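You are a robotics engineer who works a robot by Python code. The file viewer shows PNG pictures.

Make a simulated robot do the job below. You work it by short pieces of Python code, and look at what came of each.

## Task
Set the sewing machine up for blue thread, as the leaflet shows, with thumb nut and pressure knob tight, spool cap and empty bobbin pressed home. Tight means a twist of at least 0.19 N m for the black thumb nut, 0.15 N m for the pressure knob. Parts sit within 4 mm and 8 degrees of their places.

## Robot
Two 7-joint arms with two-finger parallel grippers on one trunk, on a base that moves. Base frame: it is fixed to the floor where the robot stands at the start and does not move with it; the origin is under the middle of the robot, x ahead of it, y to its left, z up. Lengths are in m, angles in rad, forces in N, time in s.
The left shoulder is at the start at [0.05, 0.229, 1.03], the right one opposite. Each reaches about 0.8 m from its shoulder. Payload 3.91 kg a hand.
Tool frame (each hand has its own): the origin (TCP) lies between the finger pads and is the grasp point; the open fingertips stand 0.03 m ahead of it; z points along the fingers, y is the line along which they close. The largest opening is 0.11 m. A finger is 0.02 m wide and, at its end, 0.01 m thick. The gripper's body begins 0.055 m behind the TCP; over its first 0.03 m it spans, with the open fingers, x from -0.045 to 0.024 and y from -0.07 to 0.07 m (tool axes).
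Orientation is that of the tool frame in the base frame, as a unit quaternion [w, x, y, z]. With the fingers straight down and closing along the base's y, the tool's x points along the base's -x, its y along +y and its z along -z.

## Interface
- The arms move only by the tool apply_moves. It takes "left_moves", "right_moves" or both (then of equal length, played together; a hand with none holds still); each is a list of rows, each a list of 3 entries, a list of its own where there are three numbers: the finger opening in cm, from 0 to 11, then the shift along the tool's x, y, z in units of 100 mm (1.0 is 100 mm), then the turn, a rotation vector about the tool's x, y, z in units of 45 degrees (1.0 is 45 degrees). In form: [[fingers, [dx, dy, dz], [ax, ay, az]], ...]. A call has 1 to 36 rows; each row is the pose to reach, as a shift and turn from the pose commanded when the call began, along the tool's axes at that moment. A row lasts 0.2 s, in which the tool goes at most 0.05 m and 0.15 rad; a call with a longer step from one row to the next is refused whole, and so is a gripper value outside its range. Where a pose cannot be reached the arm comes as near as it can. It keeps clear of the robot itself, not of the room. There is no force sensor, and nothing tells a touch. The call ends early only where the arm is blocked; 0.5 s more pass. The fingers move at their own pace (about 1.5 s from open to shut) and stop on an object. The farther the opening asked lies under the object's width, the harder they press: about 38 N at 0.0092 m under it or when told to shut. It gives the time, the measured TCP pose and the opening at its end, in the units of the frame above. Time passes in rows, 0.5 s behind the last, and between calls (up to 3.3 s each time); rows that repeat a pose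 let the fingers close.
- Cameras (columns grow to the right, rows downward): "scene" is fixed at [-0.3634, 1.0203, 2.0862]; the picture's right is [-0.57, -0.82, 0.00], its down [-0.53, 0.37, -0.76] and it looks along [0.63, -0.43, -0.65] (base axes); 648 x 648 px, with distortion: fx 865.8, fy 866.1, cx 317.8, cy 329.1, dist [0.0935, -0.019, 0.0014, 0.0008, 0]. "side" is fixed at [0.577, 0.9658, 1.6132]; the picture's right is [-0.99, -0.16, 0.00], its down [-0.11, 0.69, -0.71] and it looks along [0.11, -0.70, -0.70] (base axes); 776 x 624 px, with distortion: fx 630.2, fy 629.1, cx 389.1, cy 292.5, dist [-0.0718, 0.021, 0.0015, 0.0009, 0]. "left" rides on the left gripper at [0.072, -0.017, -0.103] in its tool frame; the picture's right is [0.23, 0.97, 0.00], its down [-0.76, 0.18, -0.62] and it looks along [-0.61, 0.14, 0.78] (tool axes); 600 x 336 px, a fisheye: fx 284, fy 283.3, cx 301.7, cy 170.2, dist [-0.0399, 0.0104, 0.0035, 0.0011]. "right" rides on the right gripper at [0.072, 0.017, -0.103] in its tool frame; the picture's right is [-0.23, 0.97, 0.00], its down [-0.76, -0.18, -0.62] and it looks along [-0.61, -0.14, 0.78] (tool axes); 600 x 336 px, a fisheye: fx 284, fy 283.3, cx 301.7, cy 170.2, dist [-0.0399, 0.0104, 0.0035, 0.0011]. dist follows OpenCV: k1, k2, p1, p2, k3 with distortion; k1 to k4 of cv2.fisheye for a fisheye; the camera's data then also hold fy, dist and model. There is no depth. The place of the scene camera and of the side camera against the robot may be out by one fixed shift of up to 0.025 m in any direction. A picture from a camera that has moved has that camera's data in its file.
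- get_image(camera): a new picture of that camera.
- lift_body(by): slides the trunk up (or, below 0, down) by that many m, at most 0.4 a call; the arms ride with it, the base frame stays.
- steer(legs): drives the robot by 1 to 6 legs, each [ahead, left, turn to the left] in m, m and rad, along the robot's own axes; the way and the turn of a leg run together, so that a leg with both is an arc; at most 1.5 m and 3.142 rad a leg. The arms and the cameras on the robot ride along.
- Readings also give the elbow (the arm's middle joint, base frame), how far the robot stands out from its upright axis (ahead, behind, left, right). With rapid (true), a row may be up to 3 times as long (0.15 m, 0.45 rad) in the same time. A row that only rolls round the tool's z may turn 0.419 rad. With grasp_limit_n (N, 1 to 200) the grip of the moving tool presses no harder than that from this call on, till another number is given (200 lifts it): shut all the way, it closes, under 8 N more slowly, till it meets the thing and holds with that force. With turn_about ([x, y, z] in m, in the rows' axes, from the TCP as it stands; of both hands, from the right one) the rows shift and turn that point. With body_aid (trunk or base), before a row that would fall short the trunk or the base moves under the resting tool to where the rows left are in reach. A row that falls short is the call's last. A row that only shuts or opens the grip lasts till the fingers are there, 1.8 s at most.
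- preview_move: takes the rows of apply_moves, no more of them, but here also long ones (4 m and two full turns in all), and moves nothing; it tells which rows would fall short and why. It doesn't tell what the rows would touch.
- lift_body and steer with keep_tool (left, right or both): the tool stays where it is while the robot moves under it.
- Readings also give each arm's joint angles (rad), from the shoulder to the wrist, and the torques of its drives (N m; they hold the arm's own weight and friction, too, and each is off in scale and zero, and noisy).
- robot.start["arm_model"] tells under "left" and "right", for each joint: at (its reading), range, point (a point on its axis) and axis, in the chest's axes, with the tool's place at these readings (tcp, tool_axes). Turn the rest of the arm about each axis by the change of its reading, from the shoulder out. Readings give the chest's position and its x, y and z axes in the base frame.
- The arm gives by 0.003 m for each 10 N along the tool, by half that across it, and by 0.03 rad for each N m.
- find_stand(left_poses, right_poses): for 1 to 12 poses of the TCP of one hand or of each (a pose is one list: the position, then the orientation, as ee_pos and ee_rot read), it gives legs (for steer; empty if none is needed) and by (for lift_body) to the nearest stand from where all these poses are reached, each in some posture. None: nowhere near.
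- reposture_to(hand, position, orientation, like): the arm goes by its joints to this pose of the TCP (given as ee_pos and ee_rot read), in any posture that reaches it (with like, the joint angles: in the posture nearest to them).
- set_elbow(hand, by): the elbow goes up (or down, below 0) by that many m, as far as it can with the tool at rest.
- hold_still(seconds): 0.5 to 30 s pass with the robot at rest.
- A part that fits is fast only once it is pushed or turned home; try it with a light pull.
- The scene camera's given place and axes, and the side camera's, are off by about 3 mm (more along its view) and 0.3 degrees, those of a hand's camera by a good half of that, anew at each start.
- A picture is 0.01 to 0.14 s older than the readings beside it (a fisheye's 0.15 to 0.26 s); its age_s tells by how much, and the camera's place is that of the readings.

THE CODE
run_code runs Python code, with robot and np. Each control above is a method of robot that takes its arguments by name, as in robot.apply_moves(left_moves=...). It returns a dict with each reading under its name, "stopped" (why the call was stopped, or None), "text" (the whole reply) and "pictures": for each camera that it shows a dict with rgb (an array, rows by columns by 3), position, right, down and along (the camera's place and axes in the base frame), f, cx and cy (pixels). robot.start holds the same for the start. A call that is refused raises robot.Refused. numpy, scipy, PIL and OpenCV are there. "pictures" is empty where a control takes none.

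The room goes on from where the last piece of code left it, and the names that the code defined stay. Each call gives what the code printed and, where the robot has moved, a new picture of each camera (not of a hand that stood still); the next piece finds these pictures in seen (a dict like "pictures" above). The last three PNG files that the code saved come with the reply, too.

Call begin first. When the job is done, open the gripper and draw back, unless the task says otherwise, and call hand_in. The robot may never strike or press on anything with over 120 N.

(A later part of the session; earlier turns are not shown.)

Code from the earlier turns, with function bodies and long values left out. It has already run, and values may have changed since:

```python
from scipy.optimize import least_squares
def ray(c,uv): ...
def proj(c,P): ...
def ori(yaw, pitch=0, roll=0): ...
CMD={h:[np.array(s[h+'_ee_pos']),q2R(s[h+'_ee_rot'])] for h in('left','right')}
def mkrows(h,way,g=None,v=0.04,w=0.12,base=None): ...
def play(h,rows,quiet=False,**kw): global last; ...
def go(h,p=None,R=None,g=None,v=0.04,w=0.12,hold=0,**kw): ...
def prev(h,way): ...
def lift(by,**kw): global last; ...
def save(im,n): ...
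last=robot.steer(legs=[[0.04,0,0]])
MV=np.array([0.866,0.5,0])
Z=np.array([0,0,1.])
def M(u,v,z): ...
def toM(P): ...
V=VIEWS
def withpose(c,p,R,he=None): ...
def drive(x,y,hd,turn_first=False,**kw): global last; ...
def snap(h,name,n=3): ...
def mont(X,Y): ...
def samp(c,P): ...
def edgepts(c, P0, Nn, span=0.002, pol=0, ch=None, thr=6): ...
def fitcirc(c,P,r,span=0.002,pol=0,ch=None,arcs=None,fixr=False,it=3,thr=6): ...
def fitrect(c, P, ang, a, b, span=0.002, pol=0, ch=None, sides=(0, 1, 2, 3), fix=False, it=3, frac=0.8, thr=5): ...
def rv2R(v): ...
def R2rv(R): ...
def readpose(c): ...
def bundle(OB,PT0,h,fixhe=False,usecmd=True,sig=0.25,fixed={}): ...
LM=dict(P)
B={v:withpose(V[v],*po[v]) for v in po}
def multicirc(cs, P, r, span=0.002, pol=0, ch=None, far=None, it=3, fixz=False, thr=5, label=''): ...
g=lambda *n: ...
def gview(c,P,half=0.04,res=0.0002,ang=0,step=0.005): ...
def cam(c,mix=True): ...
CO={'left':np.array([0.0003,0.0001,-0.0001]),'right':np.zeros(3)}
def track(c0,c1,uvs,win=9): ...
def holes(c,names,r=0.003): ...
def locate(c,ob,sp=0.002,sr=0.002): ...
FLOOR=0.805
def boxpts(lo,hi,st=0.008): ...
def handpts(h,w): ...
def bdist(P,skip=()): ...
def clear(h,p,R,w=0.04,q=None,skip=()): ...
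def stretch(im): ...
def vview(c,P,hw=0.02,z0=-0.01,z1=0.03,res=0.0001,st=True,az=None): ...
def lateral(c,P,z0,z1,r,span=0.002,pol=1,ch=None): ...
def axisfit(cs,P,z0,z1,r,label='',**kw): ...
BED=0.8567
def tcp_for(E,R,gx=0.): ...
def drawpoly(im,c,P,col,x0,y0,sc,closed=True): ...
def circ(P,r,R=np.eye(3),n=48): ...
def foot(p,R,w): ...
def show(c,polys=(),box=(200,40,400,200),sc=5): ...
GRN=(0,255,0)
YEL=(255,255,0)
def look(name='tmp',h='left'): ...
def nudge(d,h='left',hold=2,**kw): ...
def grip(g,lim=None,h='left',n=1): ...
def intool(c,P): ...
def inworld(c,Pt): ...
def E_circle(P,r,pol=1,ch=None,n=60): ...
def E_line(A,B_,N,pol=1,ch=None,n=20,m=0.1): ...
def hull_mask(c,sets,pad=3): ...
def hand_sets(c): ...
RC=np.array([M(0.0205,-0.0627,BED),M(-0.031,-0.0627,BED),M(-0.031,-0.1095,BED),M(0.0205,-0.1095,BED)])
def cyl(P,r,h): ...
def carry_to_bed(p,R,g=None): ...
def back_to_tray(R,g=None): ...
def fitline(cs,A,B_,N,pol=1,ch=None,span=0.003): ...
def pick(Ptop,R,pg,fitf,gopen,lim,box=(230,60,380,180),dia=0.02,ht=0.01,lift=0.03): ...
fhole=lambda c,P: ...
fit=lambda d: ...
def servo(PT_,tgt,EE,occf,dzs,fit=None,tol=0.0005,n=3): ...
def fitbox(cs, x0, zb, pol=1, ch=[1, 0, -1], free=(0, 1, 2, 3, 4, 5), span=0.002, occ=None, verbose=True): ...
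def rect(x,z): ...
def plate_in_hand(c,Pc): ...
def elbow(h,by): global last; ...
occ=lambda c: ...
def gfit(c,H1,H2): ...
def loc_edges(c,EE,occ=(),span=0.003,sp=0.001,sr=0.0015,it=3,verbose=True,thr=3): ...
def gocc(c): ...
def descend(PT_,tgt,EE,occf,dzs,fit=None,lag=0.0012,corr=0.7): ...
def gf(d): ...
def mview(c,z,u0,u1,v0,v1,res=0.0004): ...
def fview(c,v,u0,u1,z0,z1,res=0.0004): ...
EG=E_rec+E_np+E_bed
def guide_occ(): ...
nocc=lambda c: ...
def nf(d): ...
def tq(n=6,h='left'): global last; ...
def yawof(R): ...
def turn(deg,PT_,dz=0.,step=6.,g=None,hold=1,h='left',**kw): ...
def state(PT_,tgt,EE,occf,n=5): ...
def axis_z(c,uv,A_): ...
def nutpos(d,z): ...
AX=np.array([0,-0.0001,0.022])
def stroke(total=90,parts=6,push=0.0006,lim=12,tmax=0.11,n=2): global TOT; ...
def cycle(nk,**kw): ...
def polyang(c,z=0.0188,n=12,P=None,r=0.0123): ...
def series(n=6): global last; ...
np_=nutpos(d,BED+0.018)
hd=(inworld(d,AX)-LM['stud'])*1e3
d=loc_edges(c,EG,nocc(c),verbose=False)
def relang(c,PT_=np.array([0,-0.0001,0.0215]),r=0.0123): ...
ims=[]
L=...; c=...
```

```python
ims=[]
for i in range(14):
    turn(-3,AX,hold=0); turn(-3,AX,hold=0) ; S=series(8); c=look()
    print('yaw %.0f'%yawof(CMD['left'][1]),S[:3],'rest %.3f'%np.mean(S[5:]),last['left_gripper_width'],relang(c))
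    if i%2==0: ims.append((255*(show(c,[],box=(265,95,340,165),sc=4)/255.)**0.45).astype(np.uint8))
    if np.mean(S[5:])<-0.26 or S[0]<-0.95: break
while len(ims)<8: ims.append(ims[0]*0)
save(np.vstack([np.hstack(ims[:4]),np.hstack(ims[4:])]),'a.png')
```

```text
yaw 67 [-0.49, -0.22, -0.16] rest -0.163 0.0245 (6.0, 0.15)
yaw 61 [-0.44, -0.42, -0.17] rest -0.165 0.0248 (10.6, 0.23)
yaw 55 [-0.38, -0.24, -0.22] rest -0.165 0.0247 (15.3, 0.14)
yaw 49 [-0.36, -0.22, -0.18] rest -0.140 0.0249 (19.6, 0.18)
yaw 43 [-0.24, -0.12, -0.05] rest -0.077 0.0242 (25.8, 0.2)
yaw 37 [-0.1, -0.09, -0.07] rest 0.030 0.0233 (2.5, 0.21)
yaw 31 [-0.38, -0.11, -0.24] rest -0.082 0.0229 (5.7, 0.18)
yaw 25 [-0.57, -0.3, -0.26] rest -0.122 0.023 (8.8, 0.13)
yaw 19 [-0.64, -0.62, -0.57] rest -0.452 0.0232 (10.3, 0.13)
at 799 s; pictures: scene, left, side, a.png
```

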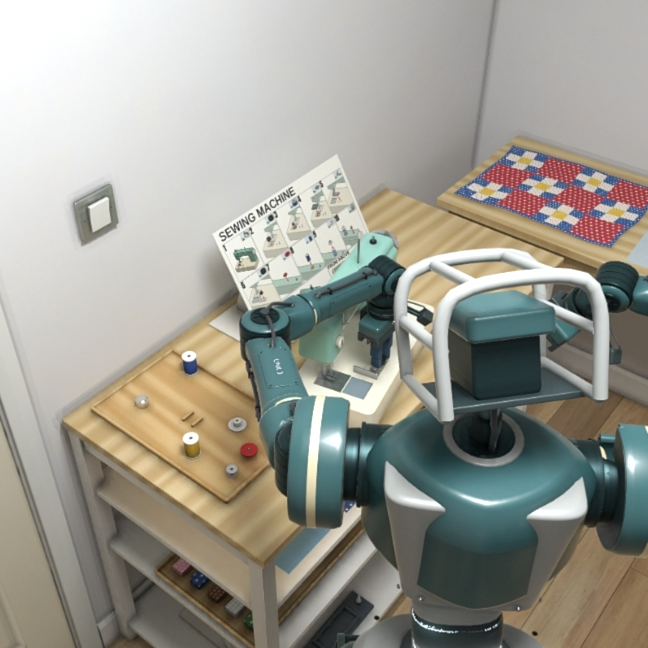

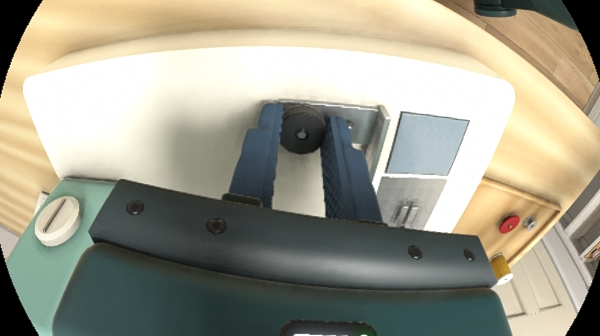

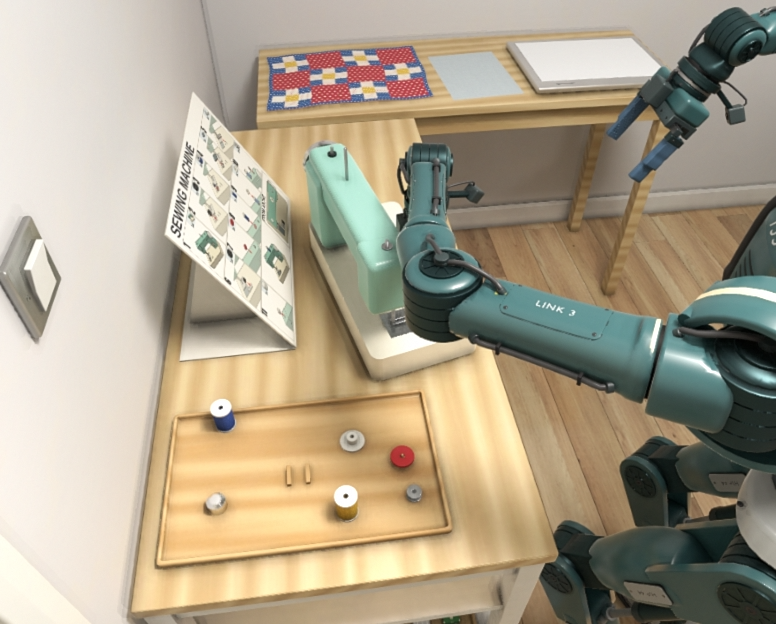

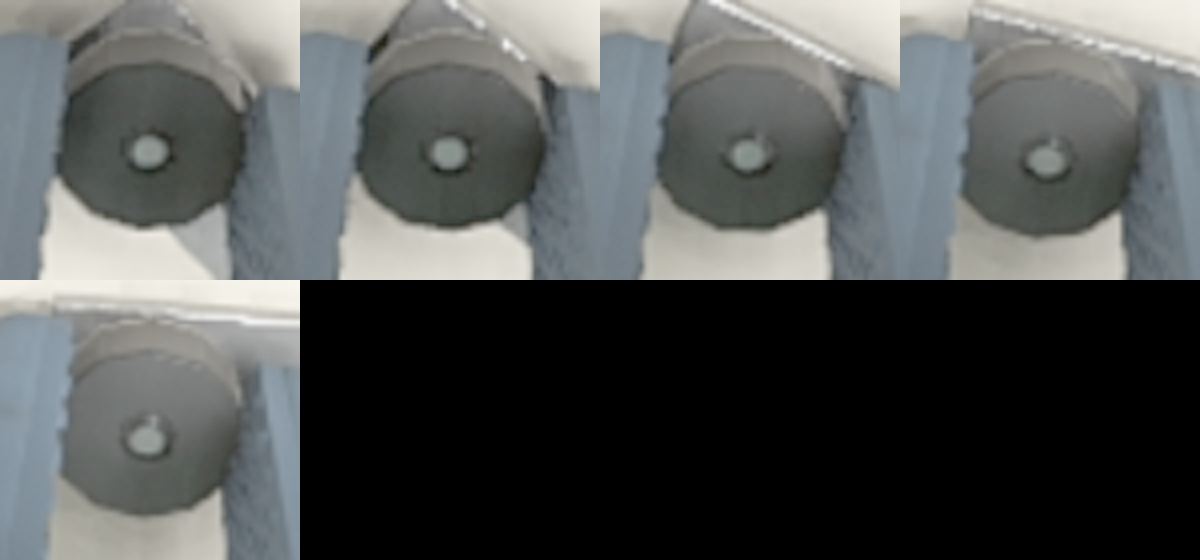

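```python
turn(0.7,AX); nudge([0,0,0.0004],hold=0); grip(3.2,n=2)
nudge([0,0,0.022],v=0.008)
K=[]
for p,R in[(M(0.06,-0.11,0.93),ori(30,5)),(M(0.07,-0.118,0.93),ori(0,8)),(M(0.04,-0.125,0.93),ori(50,18))]:
    go('left',p,R,g=8,hold=4,quiet=True,v=0.02); K.append(loc_edges(look(),EG))
multicirc(K,LM['stud']+0.0188*Z,0.0124,0.002,pol=1,far=70,thr=2,label='nut top'); print(LM['stud'])
save(np.hstack([gview(c,LM['pin']+0.003*Z+0.01*MV,0.046,0.0002,30) for c in K]),'a.png')
```

```text
width 0.0323
loc n 129 inl 0.99 shift [ 0.81  0.56 -0.15] rot [ 0.03  0.01 -0.1 ] vs cmd [-2.03 -0.61  2.06]
loc n 161 inl 0.99 shift [-0.2   0.94 -0.5 ] rot [-0.03  0.06 -0.03] vs cmd [-1.34 -0.49  2.11]
loc n 155 inl 1.00 shift [ 0.64  0.2  -0.29] rot [-0.01  0.06  0.01] vs cmd [-1.9  -0.71  1.81]
nut top P [0.6391 0.1716 0.8744] dia 25.50 med 0.13 n 88 inl 0.94
[0.6389 0.1717 0.8567]
at 807 s; pictures: scene, left, side, a.png
```

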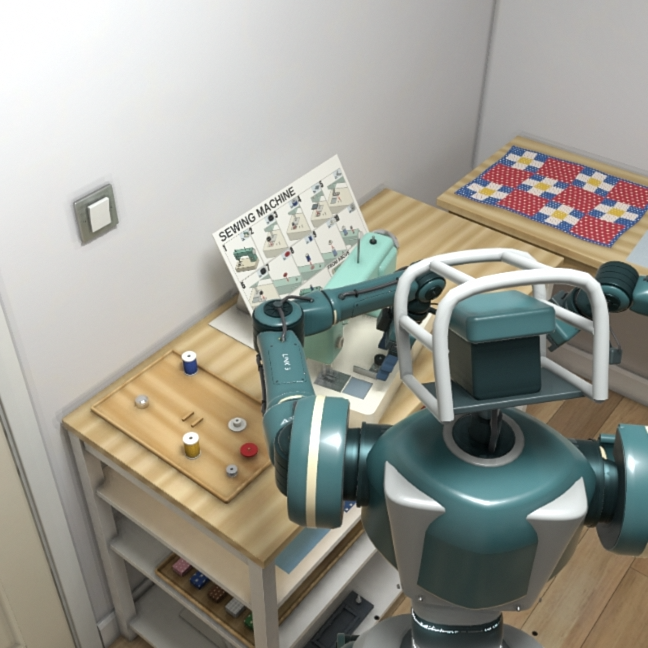

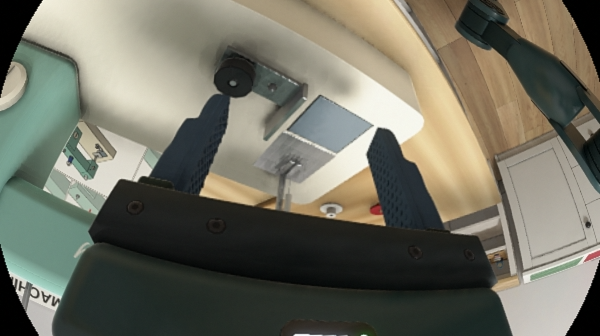

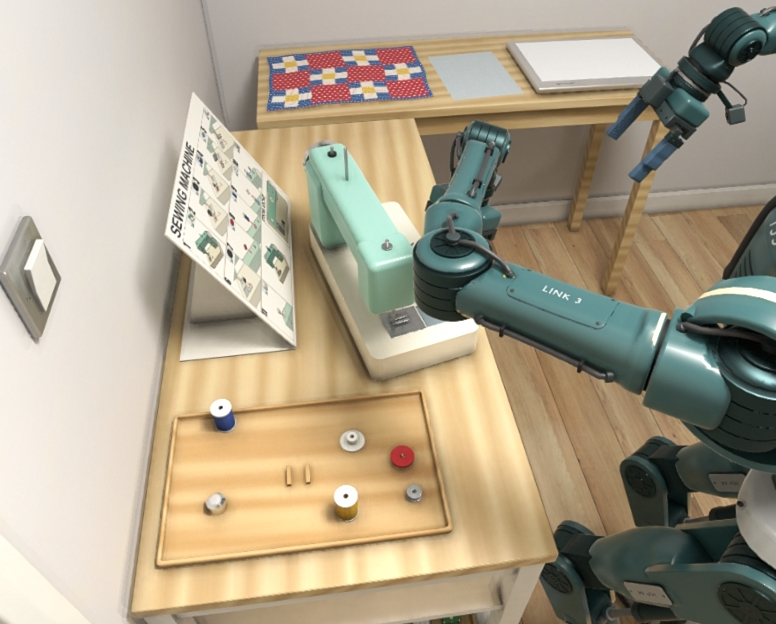

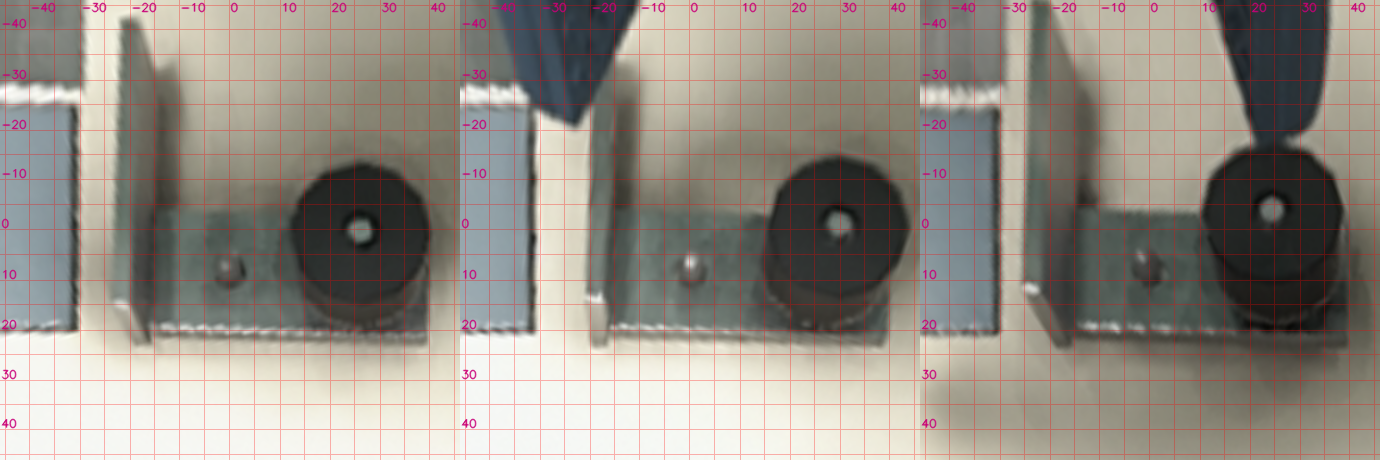

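```python
CMD['left'][0]=CMD['left'][0]+np.array([-0.0018,-0.0006,0.002])
back_to_tray(ori(0,0),g=8)
go('left',[0.66,0.60,1.08],ori(0,0))
lift(0.08)
drive(0.178,0.23,-40.3)
print(last['text'])
for p,R in[(M(0.174,-0.003,1.16),ori(0,0)),(M(0.174,-0.003,1.055),ori(0,0)),(M(0.254,-0.003,1.06),ori(0,0)),([0.8625,0.605,0.84],ori(17,0)),([0.895,0.478,0.86],ori(17,0)),([0.628,0.495,0.835],ori(17,0)),([0.604,0.547,0.835],ori(17,0))]:
    print(clear('left',np.array(p),R,0.035,skip=('spin',))); prev('left',[(np.r_[p[:2],1.16] if p[2]>1 else np.r_[p[:2],1.0],R),(p,R)])
```

```text
left t=813 pos [0.6613 0.6002 1.0814] err mm [1.3 0.2 1.4] rot err deg [ 0.    0.23 -0.23] w 0.0796 q [ 1.54  1.67 -1.13  1.93  1.73 -1.95  0.99]
stopped None [0.1166, 0.4335, 1.2278] [-0.447, 0.056]
stopped None [0.1769 0.2297 1.2267] -40.4 [0.46, 0.295, 0.595, 0.54] edge dist 0.324
clock: 816.7
left_ee_pos: [0.7225, 0.3942, 1.1608]
left_ee_rot: [-0.002, 0.003, 1.0, 0.001]
left_gripper_width: 0.0796
left_joint angles: [1.593, 1.667, -1.182, 1.93, 1.723, -1.958, 0.993]
left_joint torques: [5.01, -0.63, 5.8, -0.3, -0.01, -0.08, 0.0]
left_elbow: [0.5562, 0.6157, 1.2342]
right_ee_pos: [0.3919, -0.1257, 1.1802]
right_ee_rot: [0.258, -0.085, 0.962, 0.022]
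right_gripper_width: 0.1099
right_joint angles: [2.178, 0.984, -1.815, 2.217, 1.815, -1.098, 0.358]
right_joint torques: [9.08, -2.71, 5.24, -3.06, -0.16, 0.29, 0.01]
right_elbow: [0.0256, -0.2676, 1.3313]
trunk travel left (down, up): [-0.448, 0.055]
robot x, y, heading: [0.1771, 0.2315, -0.704]
stands out: [0.46, 0.295, 0.595, 0.54]
chest position: [0.1769, 0.2297, 1.2267]
chest axes: [[0.7613, -0.6484, -0.0003], [0.6484, 0.7613, 0.0002], [0.0001, -0.0003, 1.0]]
([(0.131, 'fing', 'arm'), (0.1636, 'upper', 'head'), (0.1856, 'fore', 'head')], array([ 1.65,  0.86, -1.29,  1.43,  1.58, -1.91,  1.28]), 0.0)
every row is in reach
([(0.026, 'fing', 'arm'), (0.084, 'body', 'arm'), (0.087, 'box', 'arm')], array([ 1.45,  0.91, -1.34,  1.51,  1.49, -1.7 ,  1.29]), 0.0)
every row is in reach
([(0.031, 'fing', 'arm'), (0.089, 'body', 'arm'), (0.092, 'box', 'arm')], array([ 1.51,  0.64, -1.37,  1.09,  1.45, -1.69,  1.15]), 0.0)
every row is in reach
([(0.1942, 'cam', 'bed'), (0.2107, 'upper', 'head'), (0.2109, 'fore', 'head')], array([ 0.79,  1.38, -1.46,  0.72,  2.02, -1.04,  0.21]), 0.0)
every row is in reach
([(0.1275, 'cam', 'head'), (0.1486, 'fore', 'head'), (0.18, 'upper', 'head')], array([ 0.99,  1.27, -1.41,  0.87,  1.71, -1.16,  0.56]), 0.0)
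every row is in reach
([(0.087, 'body', 'bed'), (0.1051, 'fing', 'bed'), (0.113, 'wrist', 'head')], array([ 1.32,  1.91, -2.16,  2.03,  1.21, -0.81,  1.24]), 0.0)
every row is in reach
([(0.1418, 'body', 'bed'), (0.1623, 'fing', 'bed'), (0.1692, 'box', 'bed')], array([ 1.6 ,  2.19, -2.32,  2.02,  1.19, -0.94,  0.96]), 0.0)
every row is in reach
at 817 s; pictures: scene, right, left, side
```

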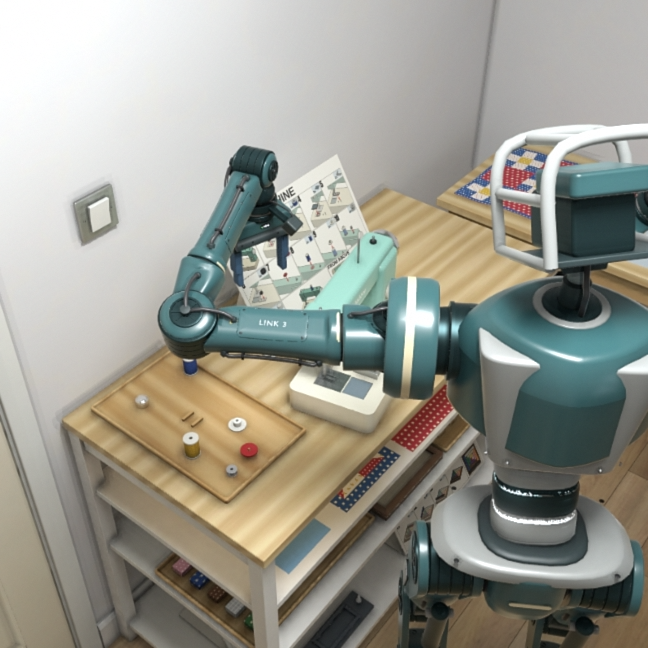

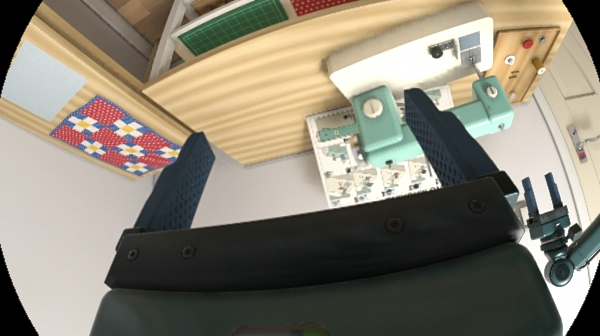

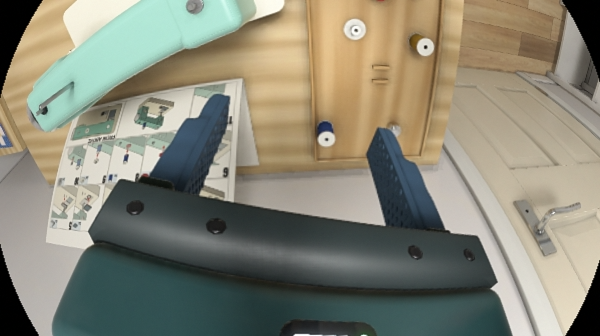

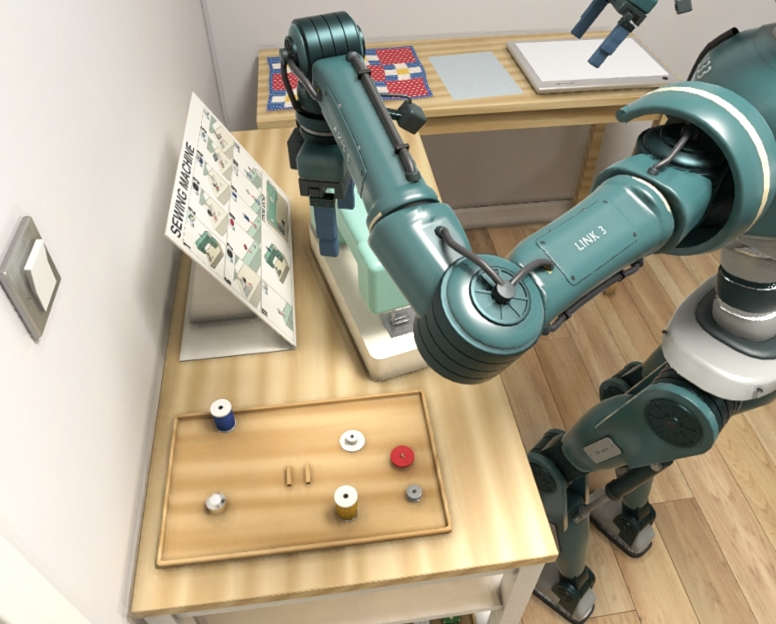

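```python
plan=[(M(0.174,-0.02,1.15),30,0),(M(0.174,-0.045,1.125),30,20),(M(0.225,-0.03,1.135),30,0),(M(0.2,-0.02,1.14),-15,5),(M(0.19,-0.015,1.14),-55,5),(M(0.2,-0.03,1.14),70,10),(M(0.255,-0.02,1.095),30,0),(M(0.09,-0.02,1.15),30,0),(M(0.0,-0.02,1.10),30,0),(M(-0.01,-0.015,1.10),-30,5),(M(0.0,-0.02,1.10),75,10)]
prev('left',[(p,ori(y,pt)) for p,y,pt in plan])
errs=[]
go('left',g=11,hold=3,quiet=True)
for i,(p,y,pt) in enumerate(plan):
    if i in(6,7): go('left',np.r_[(p if i==6 else CMD['left'][0])[:2],1.15],ori(30,0),quiet=True)
    r=go('left',p,ori(y,pt),hold=2,v=0.03,quiet=True)
    if r['stopped']: break
    c=snap('left','u%d'%i); rp=readpose(c); errs.append(np.r_[(rp[0]-c['cmd'][0])*1e3,np.degrees(R2rv(rp[1]@c['cmd'][1].T)),np.degrees(R2rv(c['cmd'][1].T@rp[1]))])
print(np.round(errs,2)); print(np.mean(errs,0))
ims=[V['u%d'%i]['rgb'][0:230,70:530] for i in range(len(plan))]
while len(ims)%3: ims.append(ims[0]*0)
save(np.vstack([np.hstack(ims[i:i+3]) for i in range(0,len(ims),3)]),'a.png')
```

```text
every row is in reach
[[ 1.25  1.04 -1.19  0.18 -0.37  0.28  0.03 -0.41 -0.28]
 [ 0.97 -0.33  0.56  0.13 -0.39  0.15  0.03 -0.4  -0.17]
 [ 0.74  0.9  -1.21  0.05  0.1   0.13 -0.09  0.06 -0.13]
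 [ 0.57 -0.94 -1.13  0.08 -0.2  -0.05 -0.12 -0.17  0.06]
 [ 1.    0.32  0.26 -0.18 -0.24  0.03 -0.09 -0.29 -0.03]
 [-0.43 -0.71  0.84  0.03 -0.06  0.23  0.01 -0.05 -0.24]
 [ 0.84 -0.99 -0.11 -0.08 -0.13  0.15  0.13 -0.07 -0.15]
 [-0.1  -1.14 -1.06 -0.11 -0.1   0.14  0.15 -0.03 -0.14]
 [ 1.41 -2.16  0.36 -0.13 -0.18  0.07  0.2  -0.09 -0.07]
 [ 1.4  -0.78 -0.11 -0.05  0.07  0.02  0.08  0.03 -0.03]
 [ 1.25 -0.54  0.37  0.04  0.11 -0.02 -0.12 -0.01  0.04]]
[ 0.8092 -0.484  -0.2196 -0.005  -0.1255  0.1042  0.0179 -0.1294 -0.1035]
at 844 s; pictures: scene, left, side, a.png
```

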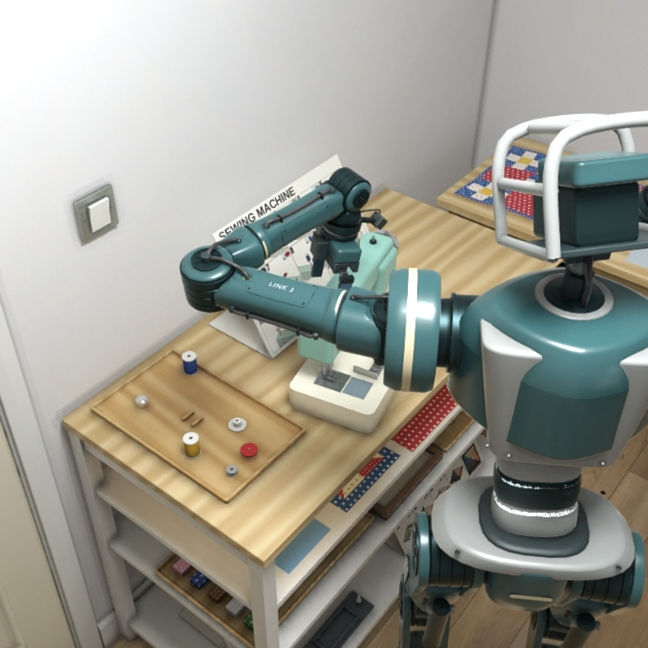

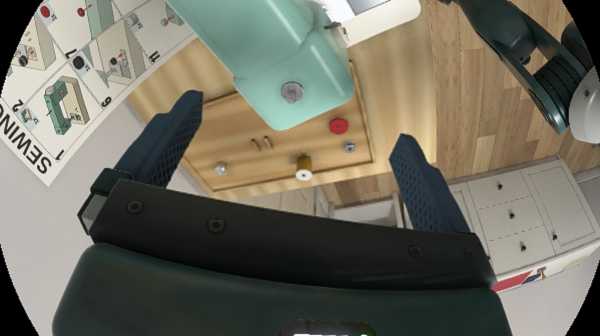

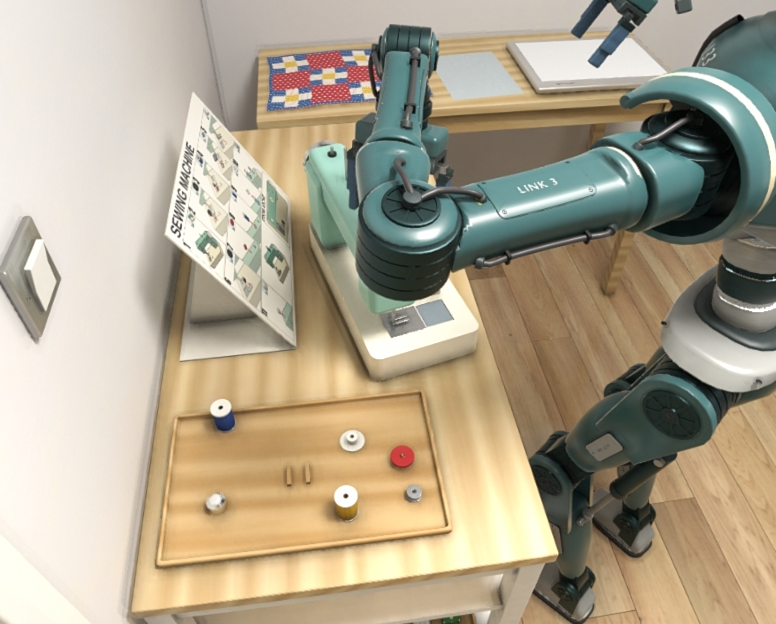

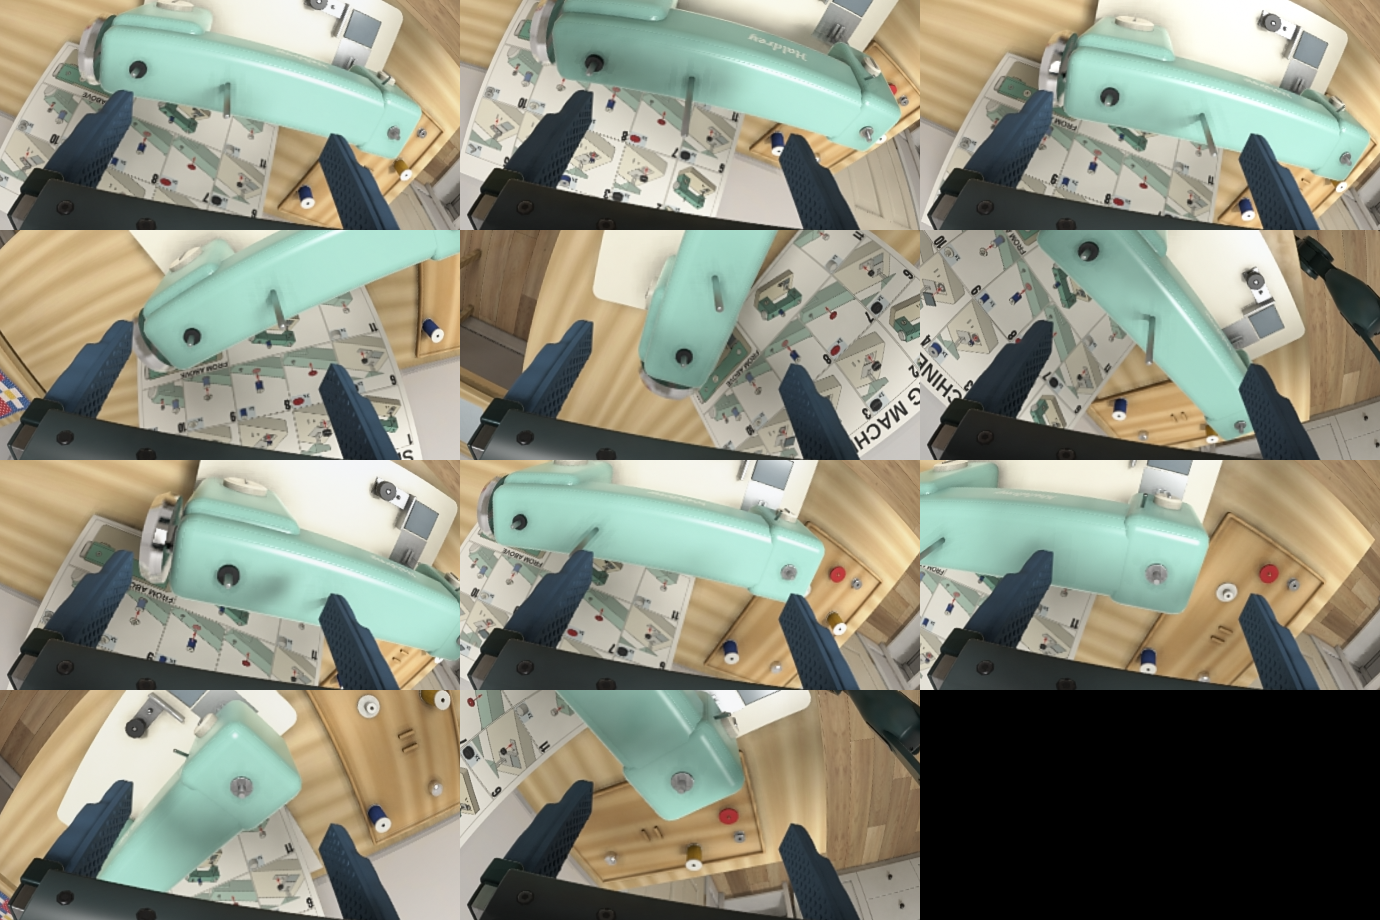

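```python
me=np.mean(errs,0); dR=rv2R(np.radians(me[6:9]))
CMD['left']=[CMD['left'][0]+me[:3]*1e-3,CMD['left'][1]@dR]; CO['left']=np.zeros(3)
us=['u%d'%i for i in range(11)]
for k in us: V[k]['cmd']=[V[k]['cmd'][0]+me[:3]*1e-3,V[k]['cmd'][1]@dR]
Cu={k:cam(V[k]) for k in us}
gu=lambda *n:[Cu['u%d'%i] for i in n]
wB,wr_=multicirc(gu(0,1,2,3,4,5,6,7),M(0.254,-0.003,1.025),0.008,0.004,pol=1,label='winder base'); print(toM(wB))
kB,kr_=multicirc(gu(0,1,2,7,8,9,10),M(-0.005,-0.003,1.025),0.008,0.004,pol=1,ch=[-1,1,0],label='knob base'); print(toM(kB))
spP=axisfit(gu(0,1,2,3,4,5),M(0.174,-0.003,1.023),1.027,1.045,0.0025,'spool pin',span=0.004,ch=[-1,1,0])
save(np.hstack([vview(c,spP,0.012,-0.01,0.08,0.0001,st=False) for c in gu(0,1,2,3,4,5)]),'a.png')
save(np.vstack([np.hstack([vview(c,wB,0.014,-0.016,0.026,0.0001,st=False) for c in gu(1,2,4,5,6)]),np.hstack([vview(c,kB,0.014,-0.016,0.026,0.0001,st=False) for c in gu(1,7,8,9,10)])]),'b.png')
```

```text
winder base P [0.8115 0.0664 1.0218] dia 16.65 med 0.38 n 517 inl 0.40
[ 0.2551 -0.0035  1.0218]
knob base P [0.6809 0.2911 1.0236] dia 16.24 med 0.17 n 477 inl 0.73
[-0.0049 -0.0042  1.0236]
spool pin [0.7697 0.1336 1.023 ] [ 0.1759 -0.0061  1.023 ] res [ 0.52 -0.15 -0.35 -0.08] dia [4.6 5.  8.6 5.1]
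at 844 s; pictures: a.png, b.png
```

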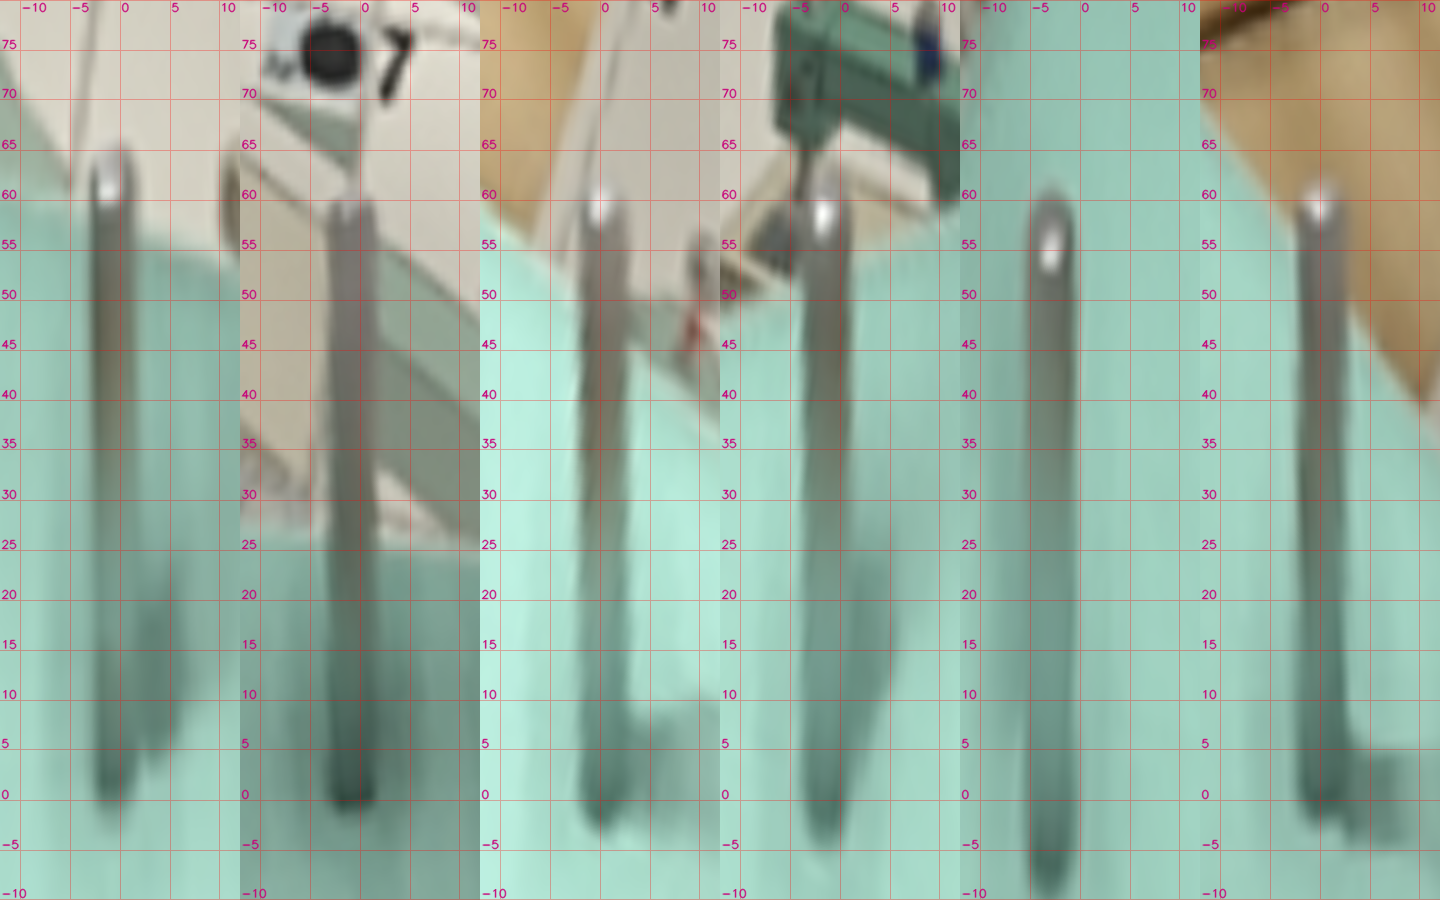

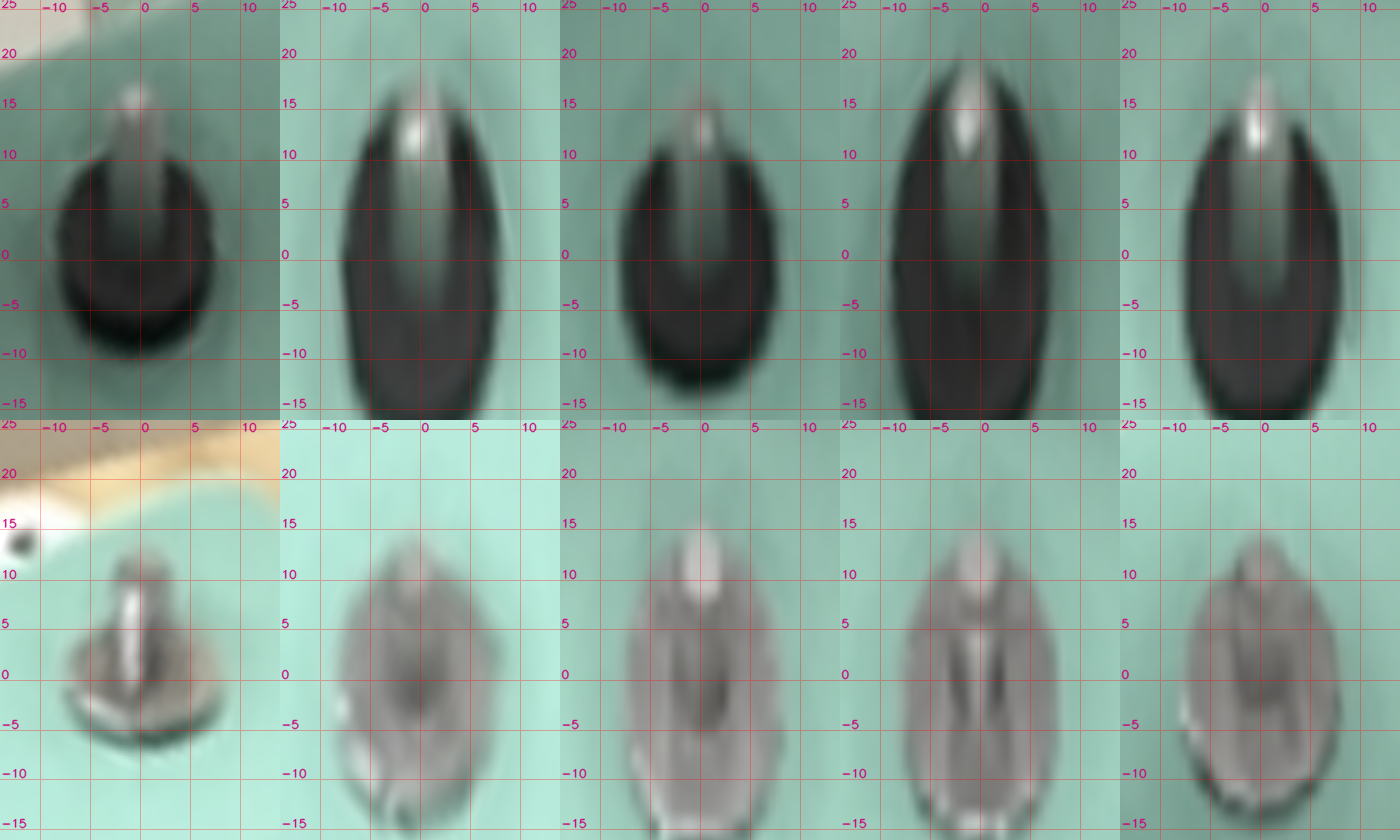

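```python
def disc_center(c,P,r,t,pol=1,ch=None,span=0.002):
    # silhouette of a short cylinder with top at P; returns top centre
    P=np.array(P,float)
    for it in range(3):
        dd=P[:2]-c['position'][:2]; a0=np.arctan2(dd[1],dd[0]); rel=np.radians(np.r_[np.arange(35,326,5)]); a=a0+rel
        Nn=np.c_[np.cos(a),np.sin(a),0*a]; P0=P+r*Nn-(np.cos(rel)<0)[:,None]*t*Z
        off,m,ok=edgepts(c,P0,Nn,span if it==0 else 0.0012,pol,ch,3)
        sol=least_squares(lambda x:(np.c_[Nn[ok,:2],np.ones(ok.sum())]@x-off[ok]*1e3),np.zeros(3),loss='cauchy',f_scale=0.15)
        P[:2]+=sol.x[:2]*1e-3
    return P,r+sol.x[2]*1e-3,(np.abs(sol.fun)<0.3).sum()/len(a)
wB=np.r_[wB[:2],1.0232]; kB=np.r_[kB[:2],1.0242]; spP=M(0.1752,-0.0038,1.022)
OBw=[]
for k in us:
    c=Cu[k]; i=int(k[1:]); o={}
    if i<8: P,r,fr=disc_center(c,wB,0.008,0.002); o['w']=(proj(c,P),round(r*2e3,1),round(fr,2))
    if i in(0,1,2,7,8,9,10): P,r,fr=disc_center(c,kB,0.008,0.002,ch=[-1,1,0]); o['k']=(proj(c,P),round(r*2e3,1),round(fr,2))
    if i<6:
        L=lateral(c,spP,1.04,1.062,0.0025,span=0.002) if i!=1 else lateral(c,spP,1.026,1.044,0.0025,span=0.002)
        if L: ex,b_,dia=L; Pm=np.r_[spP[:2],1.05 if i!=1 else 1.035]; Pm=Pm+ex*(b_-ex@Pm); dr=Pm-c['position']; n=np.cross(dr,Z); n/=np.linalg.norm(n); o['s']=(proj(c,Pm),round(dia*1e3,1),Pm[2])
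    print(k,{a:b[1:] for a,b in o.items()}); OBw.append((k,o))
rp={k:Cu[k]['pose'] for k in us}
def unp(x): return {k:(rp[k][0]+x[8+6*i:11+6*i]*1e-3,rv2R(x[11+6*i:14+6*i]*1e-2)@rp[k][1]) for i,k in enumerate(us)},wB+x[:3]*1e-3,kB+x[3:6]*1e-3,spP+np.r_[x[6:8],0]*1e-3
def f(x):
    po_,w_,k_,s_=unp(x); r=[]
    for k,o in OBw:
        c=withpose(V[k],*po_[k])
        if 'w' in o: r+=list((proj(c,w_)-o['w'][0])/0.15)
        if 'k' in o and o['k'][2]>0.6: r+=list((proj(c,k_)-o['k'][0])/0.25)
        if 's' in o:
            dd=ray(c,o['s'][0]); n=np.cross(dd,Z); n/=np.linalg.norm(n); r.append((s_-c['position'])@n/0.00012)
    return np.r_[r,x[8:].reshape(-1,6)[:,:3].ravel()/0.45,x[8:].reshape(-1,6)[:,3:].ravel()/0.15]
sol=least_squares(f,np.zeros(8+6*len(us)),loss='soft_l1'); po3,wB,kB,spP=unp(sol.x)
print(np.round(sol.fun[:45],1)); print('winder',wB,toM(wB),'knob',kB,toM(kB),'pin',spP,toM(spP))
for k in us: B[k]=dict(withpose(V[k],*po3[k]),pose=po3[k])
gb=lambda *n:[B['u%d'%i] for i in n]
save(np.hstack([vview(c,spP,0.008,-0.01,0.07,0.0001,st=False) for c in gb(0,1,2,3,4,5)]),'a.png')
```

```text
u0 {'w': (np.float64(15.9), np.float64(0.93)), 'k': (np.float64(15.5), np.float64(1.0)), 's': (np.float64(4.9), np.float64(1.05))}
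u1 {'w': (np.float64(16.3), np.float64(0.66)), 'k': (np.float64(15.6), np.float64(0.95)), 's': (np.float64(5.0), np.float64(1.035))}
u2 {'w': (np.float64(16.1), np.float64(0.83)), 'k': (np.float64(15.6), np.float64(0.93)), 's': (np.float64(5.0), np.float64(1.05))}
u3 {'w': (np.float64(15.9), np.float64(0.83)), 's': (np.float64(5.0), np.float64(1.05))}
u4 {'w': (np.float64(16.1), np.float64(0.92)), 's': (np.float64(5.2), np.float64(1.05))}
u5 {'w': (np.float64(16.0), np.float64(0.95)), 's': (np.float64(5.0), np.float64(1.05))}
u6 {'w': (np.float64(16.0), np.float64(0.93))}
u7 {'w': (np.float64(16.0), np.float64(0.88)), 'k': (np.float64(15.4), np.float64(1.0))}
u8 {'k': (np.float64(15.5), np.float64(1.0))}
u9 {'k': (np.float64(15.4), np.float64(1.0))}
u10 {'k': (np.float64(15.4), np.float64(1.0))}
[ 0.1 -0.1  0.4 -0.1  0.1 -0.2 -0.3 -0.   0.  -0.2  0.2  0.1 -0.4 -0.   0.  -0.3  0.2 -0.5  0.4 -0.1  0.6  0.2 -0.2  0.6  0.1  0.1 -0.2  0.2 -0.1  0.   0.2
  0.1 -0.   0.1  0.  -0.1 -0.8 -0.   0.  -1.2 -0.6 -0.5  0.2  0.8 -0.2]
winder [0.8113 0.0664 1.0229] [ 0.2549 -0.0036  1.0229] knob [0.6809 0.2911 1.0245] [-0.0048 -0.0042  1.0245] pin [0.7711 0.1357 1.022 ] [ 0.1748 -0.0038  1.022 ]
at 844 s; pictures: a.png
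```

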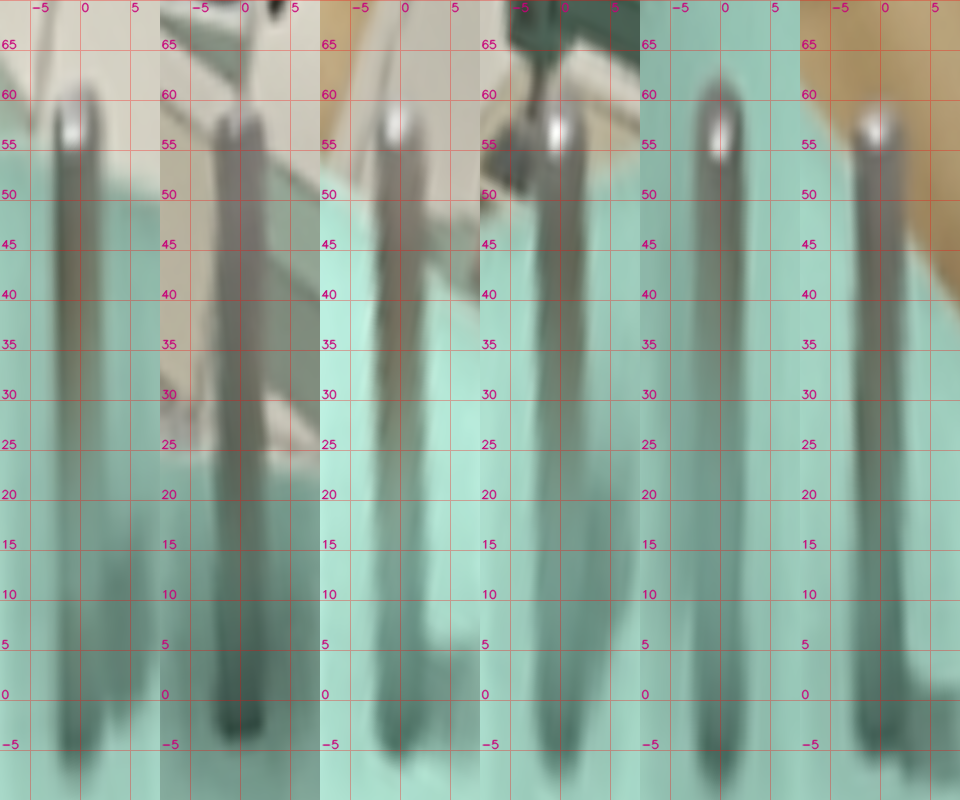

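```python
TOP=1.0207; LM['spin']=np.r_[spP[:2],TOP]; LM['wind']=wB; LM['kstud']=kB
def top_to_tray(p,R,g=None):
    p0,R0=CMD['left']; z=max(p0[2],1.15)
    way=[(np.r_[p0[:2],z],R0),(np.array([0.70,0.36,z]),ori(20,0)),(np.array([0.69,0.47,1.08]),R),(np.r_[p[:2],max(p[2],0.95)],R),(np.array(p),R)]
    return play('left',mkrows('left',way+[way[-1]]*2,g=g,v=0.035))
def tray_to_top(p,R):
    p0,R0=CMD['left']; z=max(p[2]+0.01,1.16)
    way=[(np.r_[p0[:2],0.96],R0),(np.array([0.69,0.47,1.06]),R0),(np.array([0.70,0.40,z]),R),(np.r_[p[:2],z],R),(np.array(p),R)]
    return play('left',mkrows('left',way+[way[-1]]*2,v=0.03))
top_to_tray(np.array([0.615,0.50,0.875]),ori(17,25),g=8)
K=[look()]
go('left',[0.64,0.50,0.88],ori(-30,0),hold=2); K.append(look())
go('left',[0.628,0.495,0.865],ori(17,0),hold=2); K.append(look())
rP,rr=multicirc(K,LM['red'],0.0169,0.003,pol=1,ch=[0,1,0],far=85,label='felt top')
multicirc(K,[rP[0],rP[1],0.805],0.0169,0.002,pol=1,ch=[0,1,0],far=-60,label='felt bottom')
save(np.hstack([vview(c,np.r_[rP[:2],FLOOR],0.022,-0.025,0.035,0.0001,st=False) for c in K]),'a.png')
```

```text
left t=849 pos [0.6158 0.4996 0.8733] err mm [ 0.8 -0.4 -1.7] rot err deg [-0.22 -0.01 -0.09] w 0.0798 q [ 1.62  2.21 -2.46  2.31  0.37 -0.95  1.62]
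left t=851 pos [0.64   0.4994 0.8797] err mm [ 0.  -0.6 -0.3] rot err deg [-0.42 -0.24 -0.13] w 0.0798 q [ 1.18  1.96 -1.96  2.06  1.32 -0.84  0.34]
left t=853 pos [0.6276 0.4943 0.8644] err mm [-0.4 -0.7 -0.6] rot err deg [-0.1  -0.13 -0.09] w 0.0798 q [ 1.24  1.94 -2.07  2.07  1.23 -0.82  1.24]
felt top P [0.6277 0.4954 0.8153] dia 33.24 med 0.18 n 106 inl 0.70
felt bottom P [0.6286 0.4955 0.8025] dia 31.39 med 0.24 n 57 inl 0.54
at 853 s; pictures: scene, left, side, a.png
```

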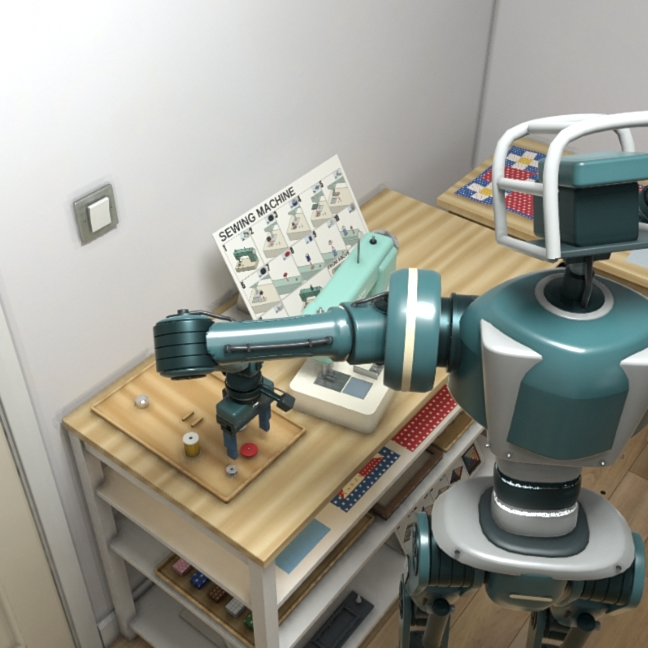

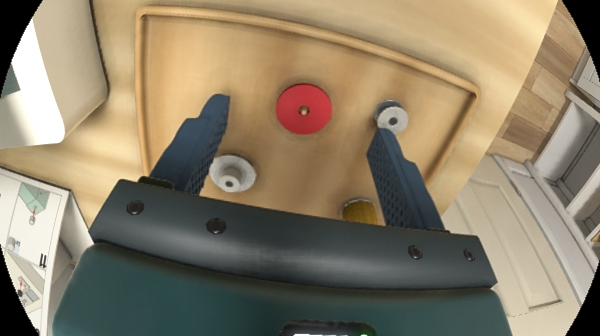

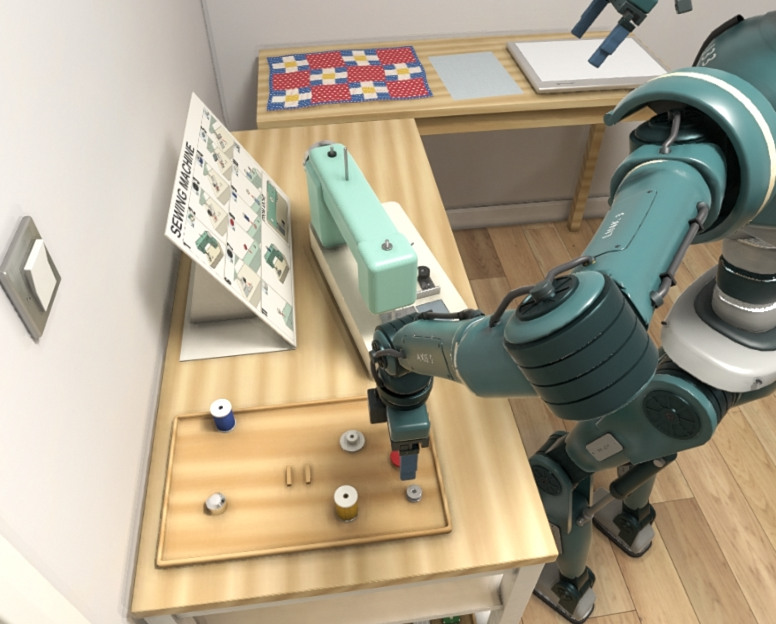

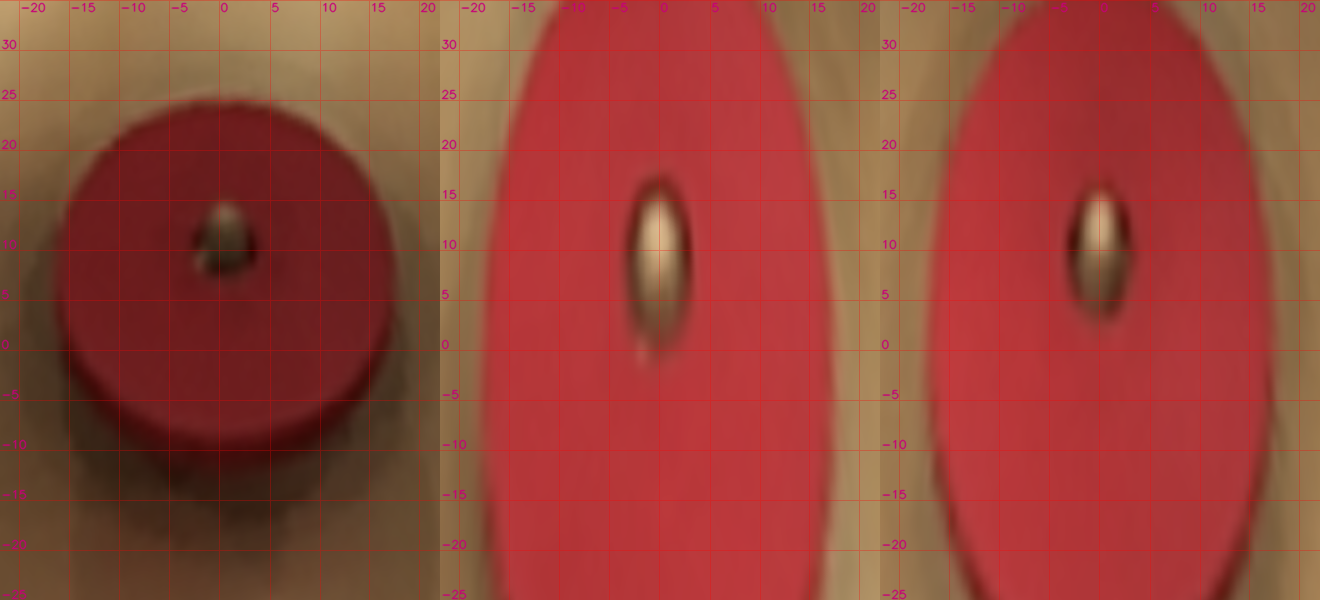

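```python
LM['red']=np.array([0.6277,0.4953,0.8147]); R=ori(17,0); pg=tcp_for(np.r_[LM['red'][:2],0.8092],R,0)
def ffelt(c,P):
    y=yawof(c['pose'][1]); a=fitcirc(c,P,0.0168,0.002,pol=1,ch=[-.5,1,0],arcs=[(y-60,y+61)],fixr=True); return a['P']
go('left',pg+[0,0,0.015],R,g=4.4,hold=4,quiet=True)
go('left',pg+[0,0,0.006],R,v=0.01,hold=2,quiet=True)
c=look(); e=ffelt(c,LM['red'])-LM['red']+(CMD['left'][0]-c['pose'][0])*[1,1,0]; print(e*1e3)
go('left',pg+e*0.7,hold=2,quiet=True)
c=look(); print('pre',intool(c,ffelt(c,LM['red']))*1e3)
grip(0,10,n=3)
c=look(); feltT=intool(c,ffelt(c,LM['red'])); print('held',feltT*1e3)
A=show(c,[(circ(inworld(c,feltT),0.0168),GRN),(circ(inworld(c,feltT),0.003),GRN)],box=(240,70,370,180))
nudge([0,0,0.012],v=0.003); nudge([0,0,0.02],v=0.01)
c=look('f1'); print('lifted',intool(c,ffelt(c,inworld(c,feltT)))*1e3,last['left_gripper_width'])
h=fitcirc(c,inworld(c,feltT),0.003,0.0015,thr=3); print('hole',intool(c,h['P'])*1e3,h['r'],h['frac'])
save(np.hstack([A,show(c,[(circ(inworld(c,feltT),0.0168),GRN),(circ(inworld(c,feltT),0.003),GRN),(circ(inworld(c,feltT)-0.0035*Z,0.0168),YEL)],box=(240,70,370,180))]),'a.png')
```

```text
[-0.0923  0.4677  0.    ]
pre [ 0.1354  0.7064 24.25  ]
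width 0.0336
held [-0.0303  0.0459 24.303 ]
lifted [ 0.0119  0.0339 24.3029] 0.0336
hole [ 0.1419  0.0163 24.3027] 0.0032346560659869336 0.8333333333333334
at 860 s; pictures: scene, left, side, a.png
```

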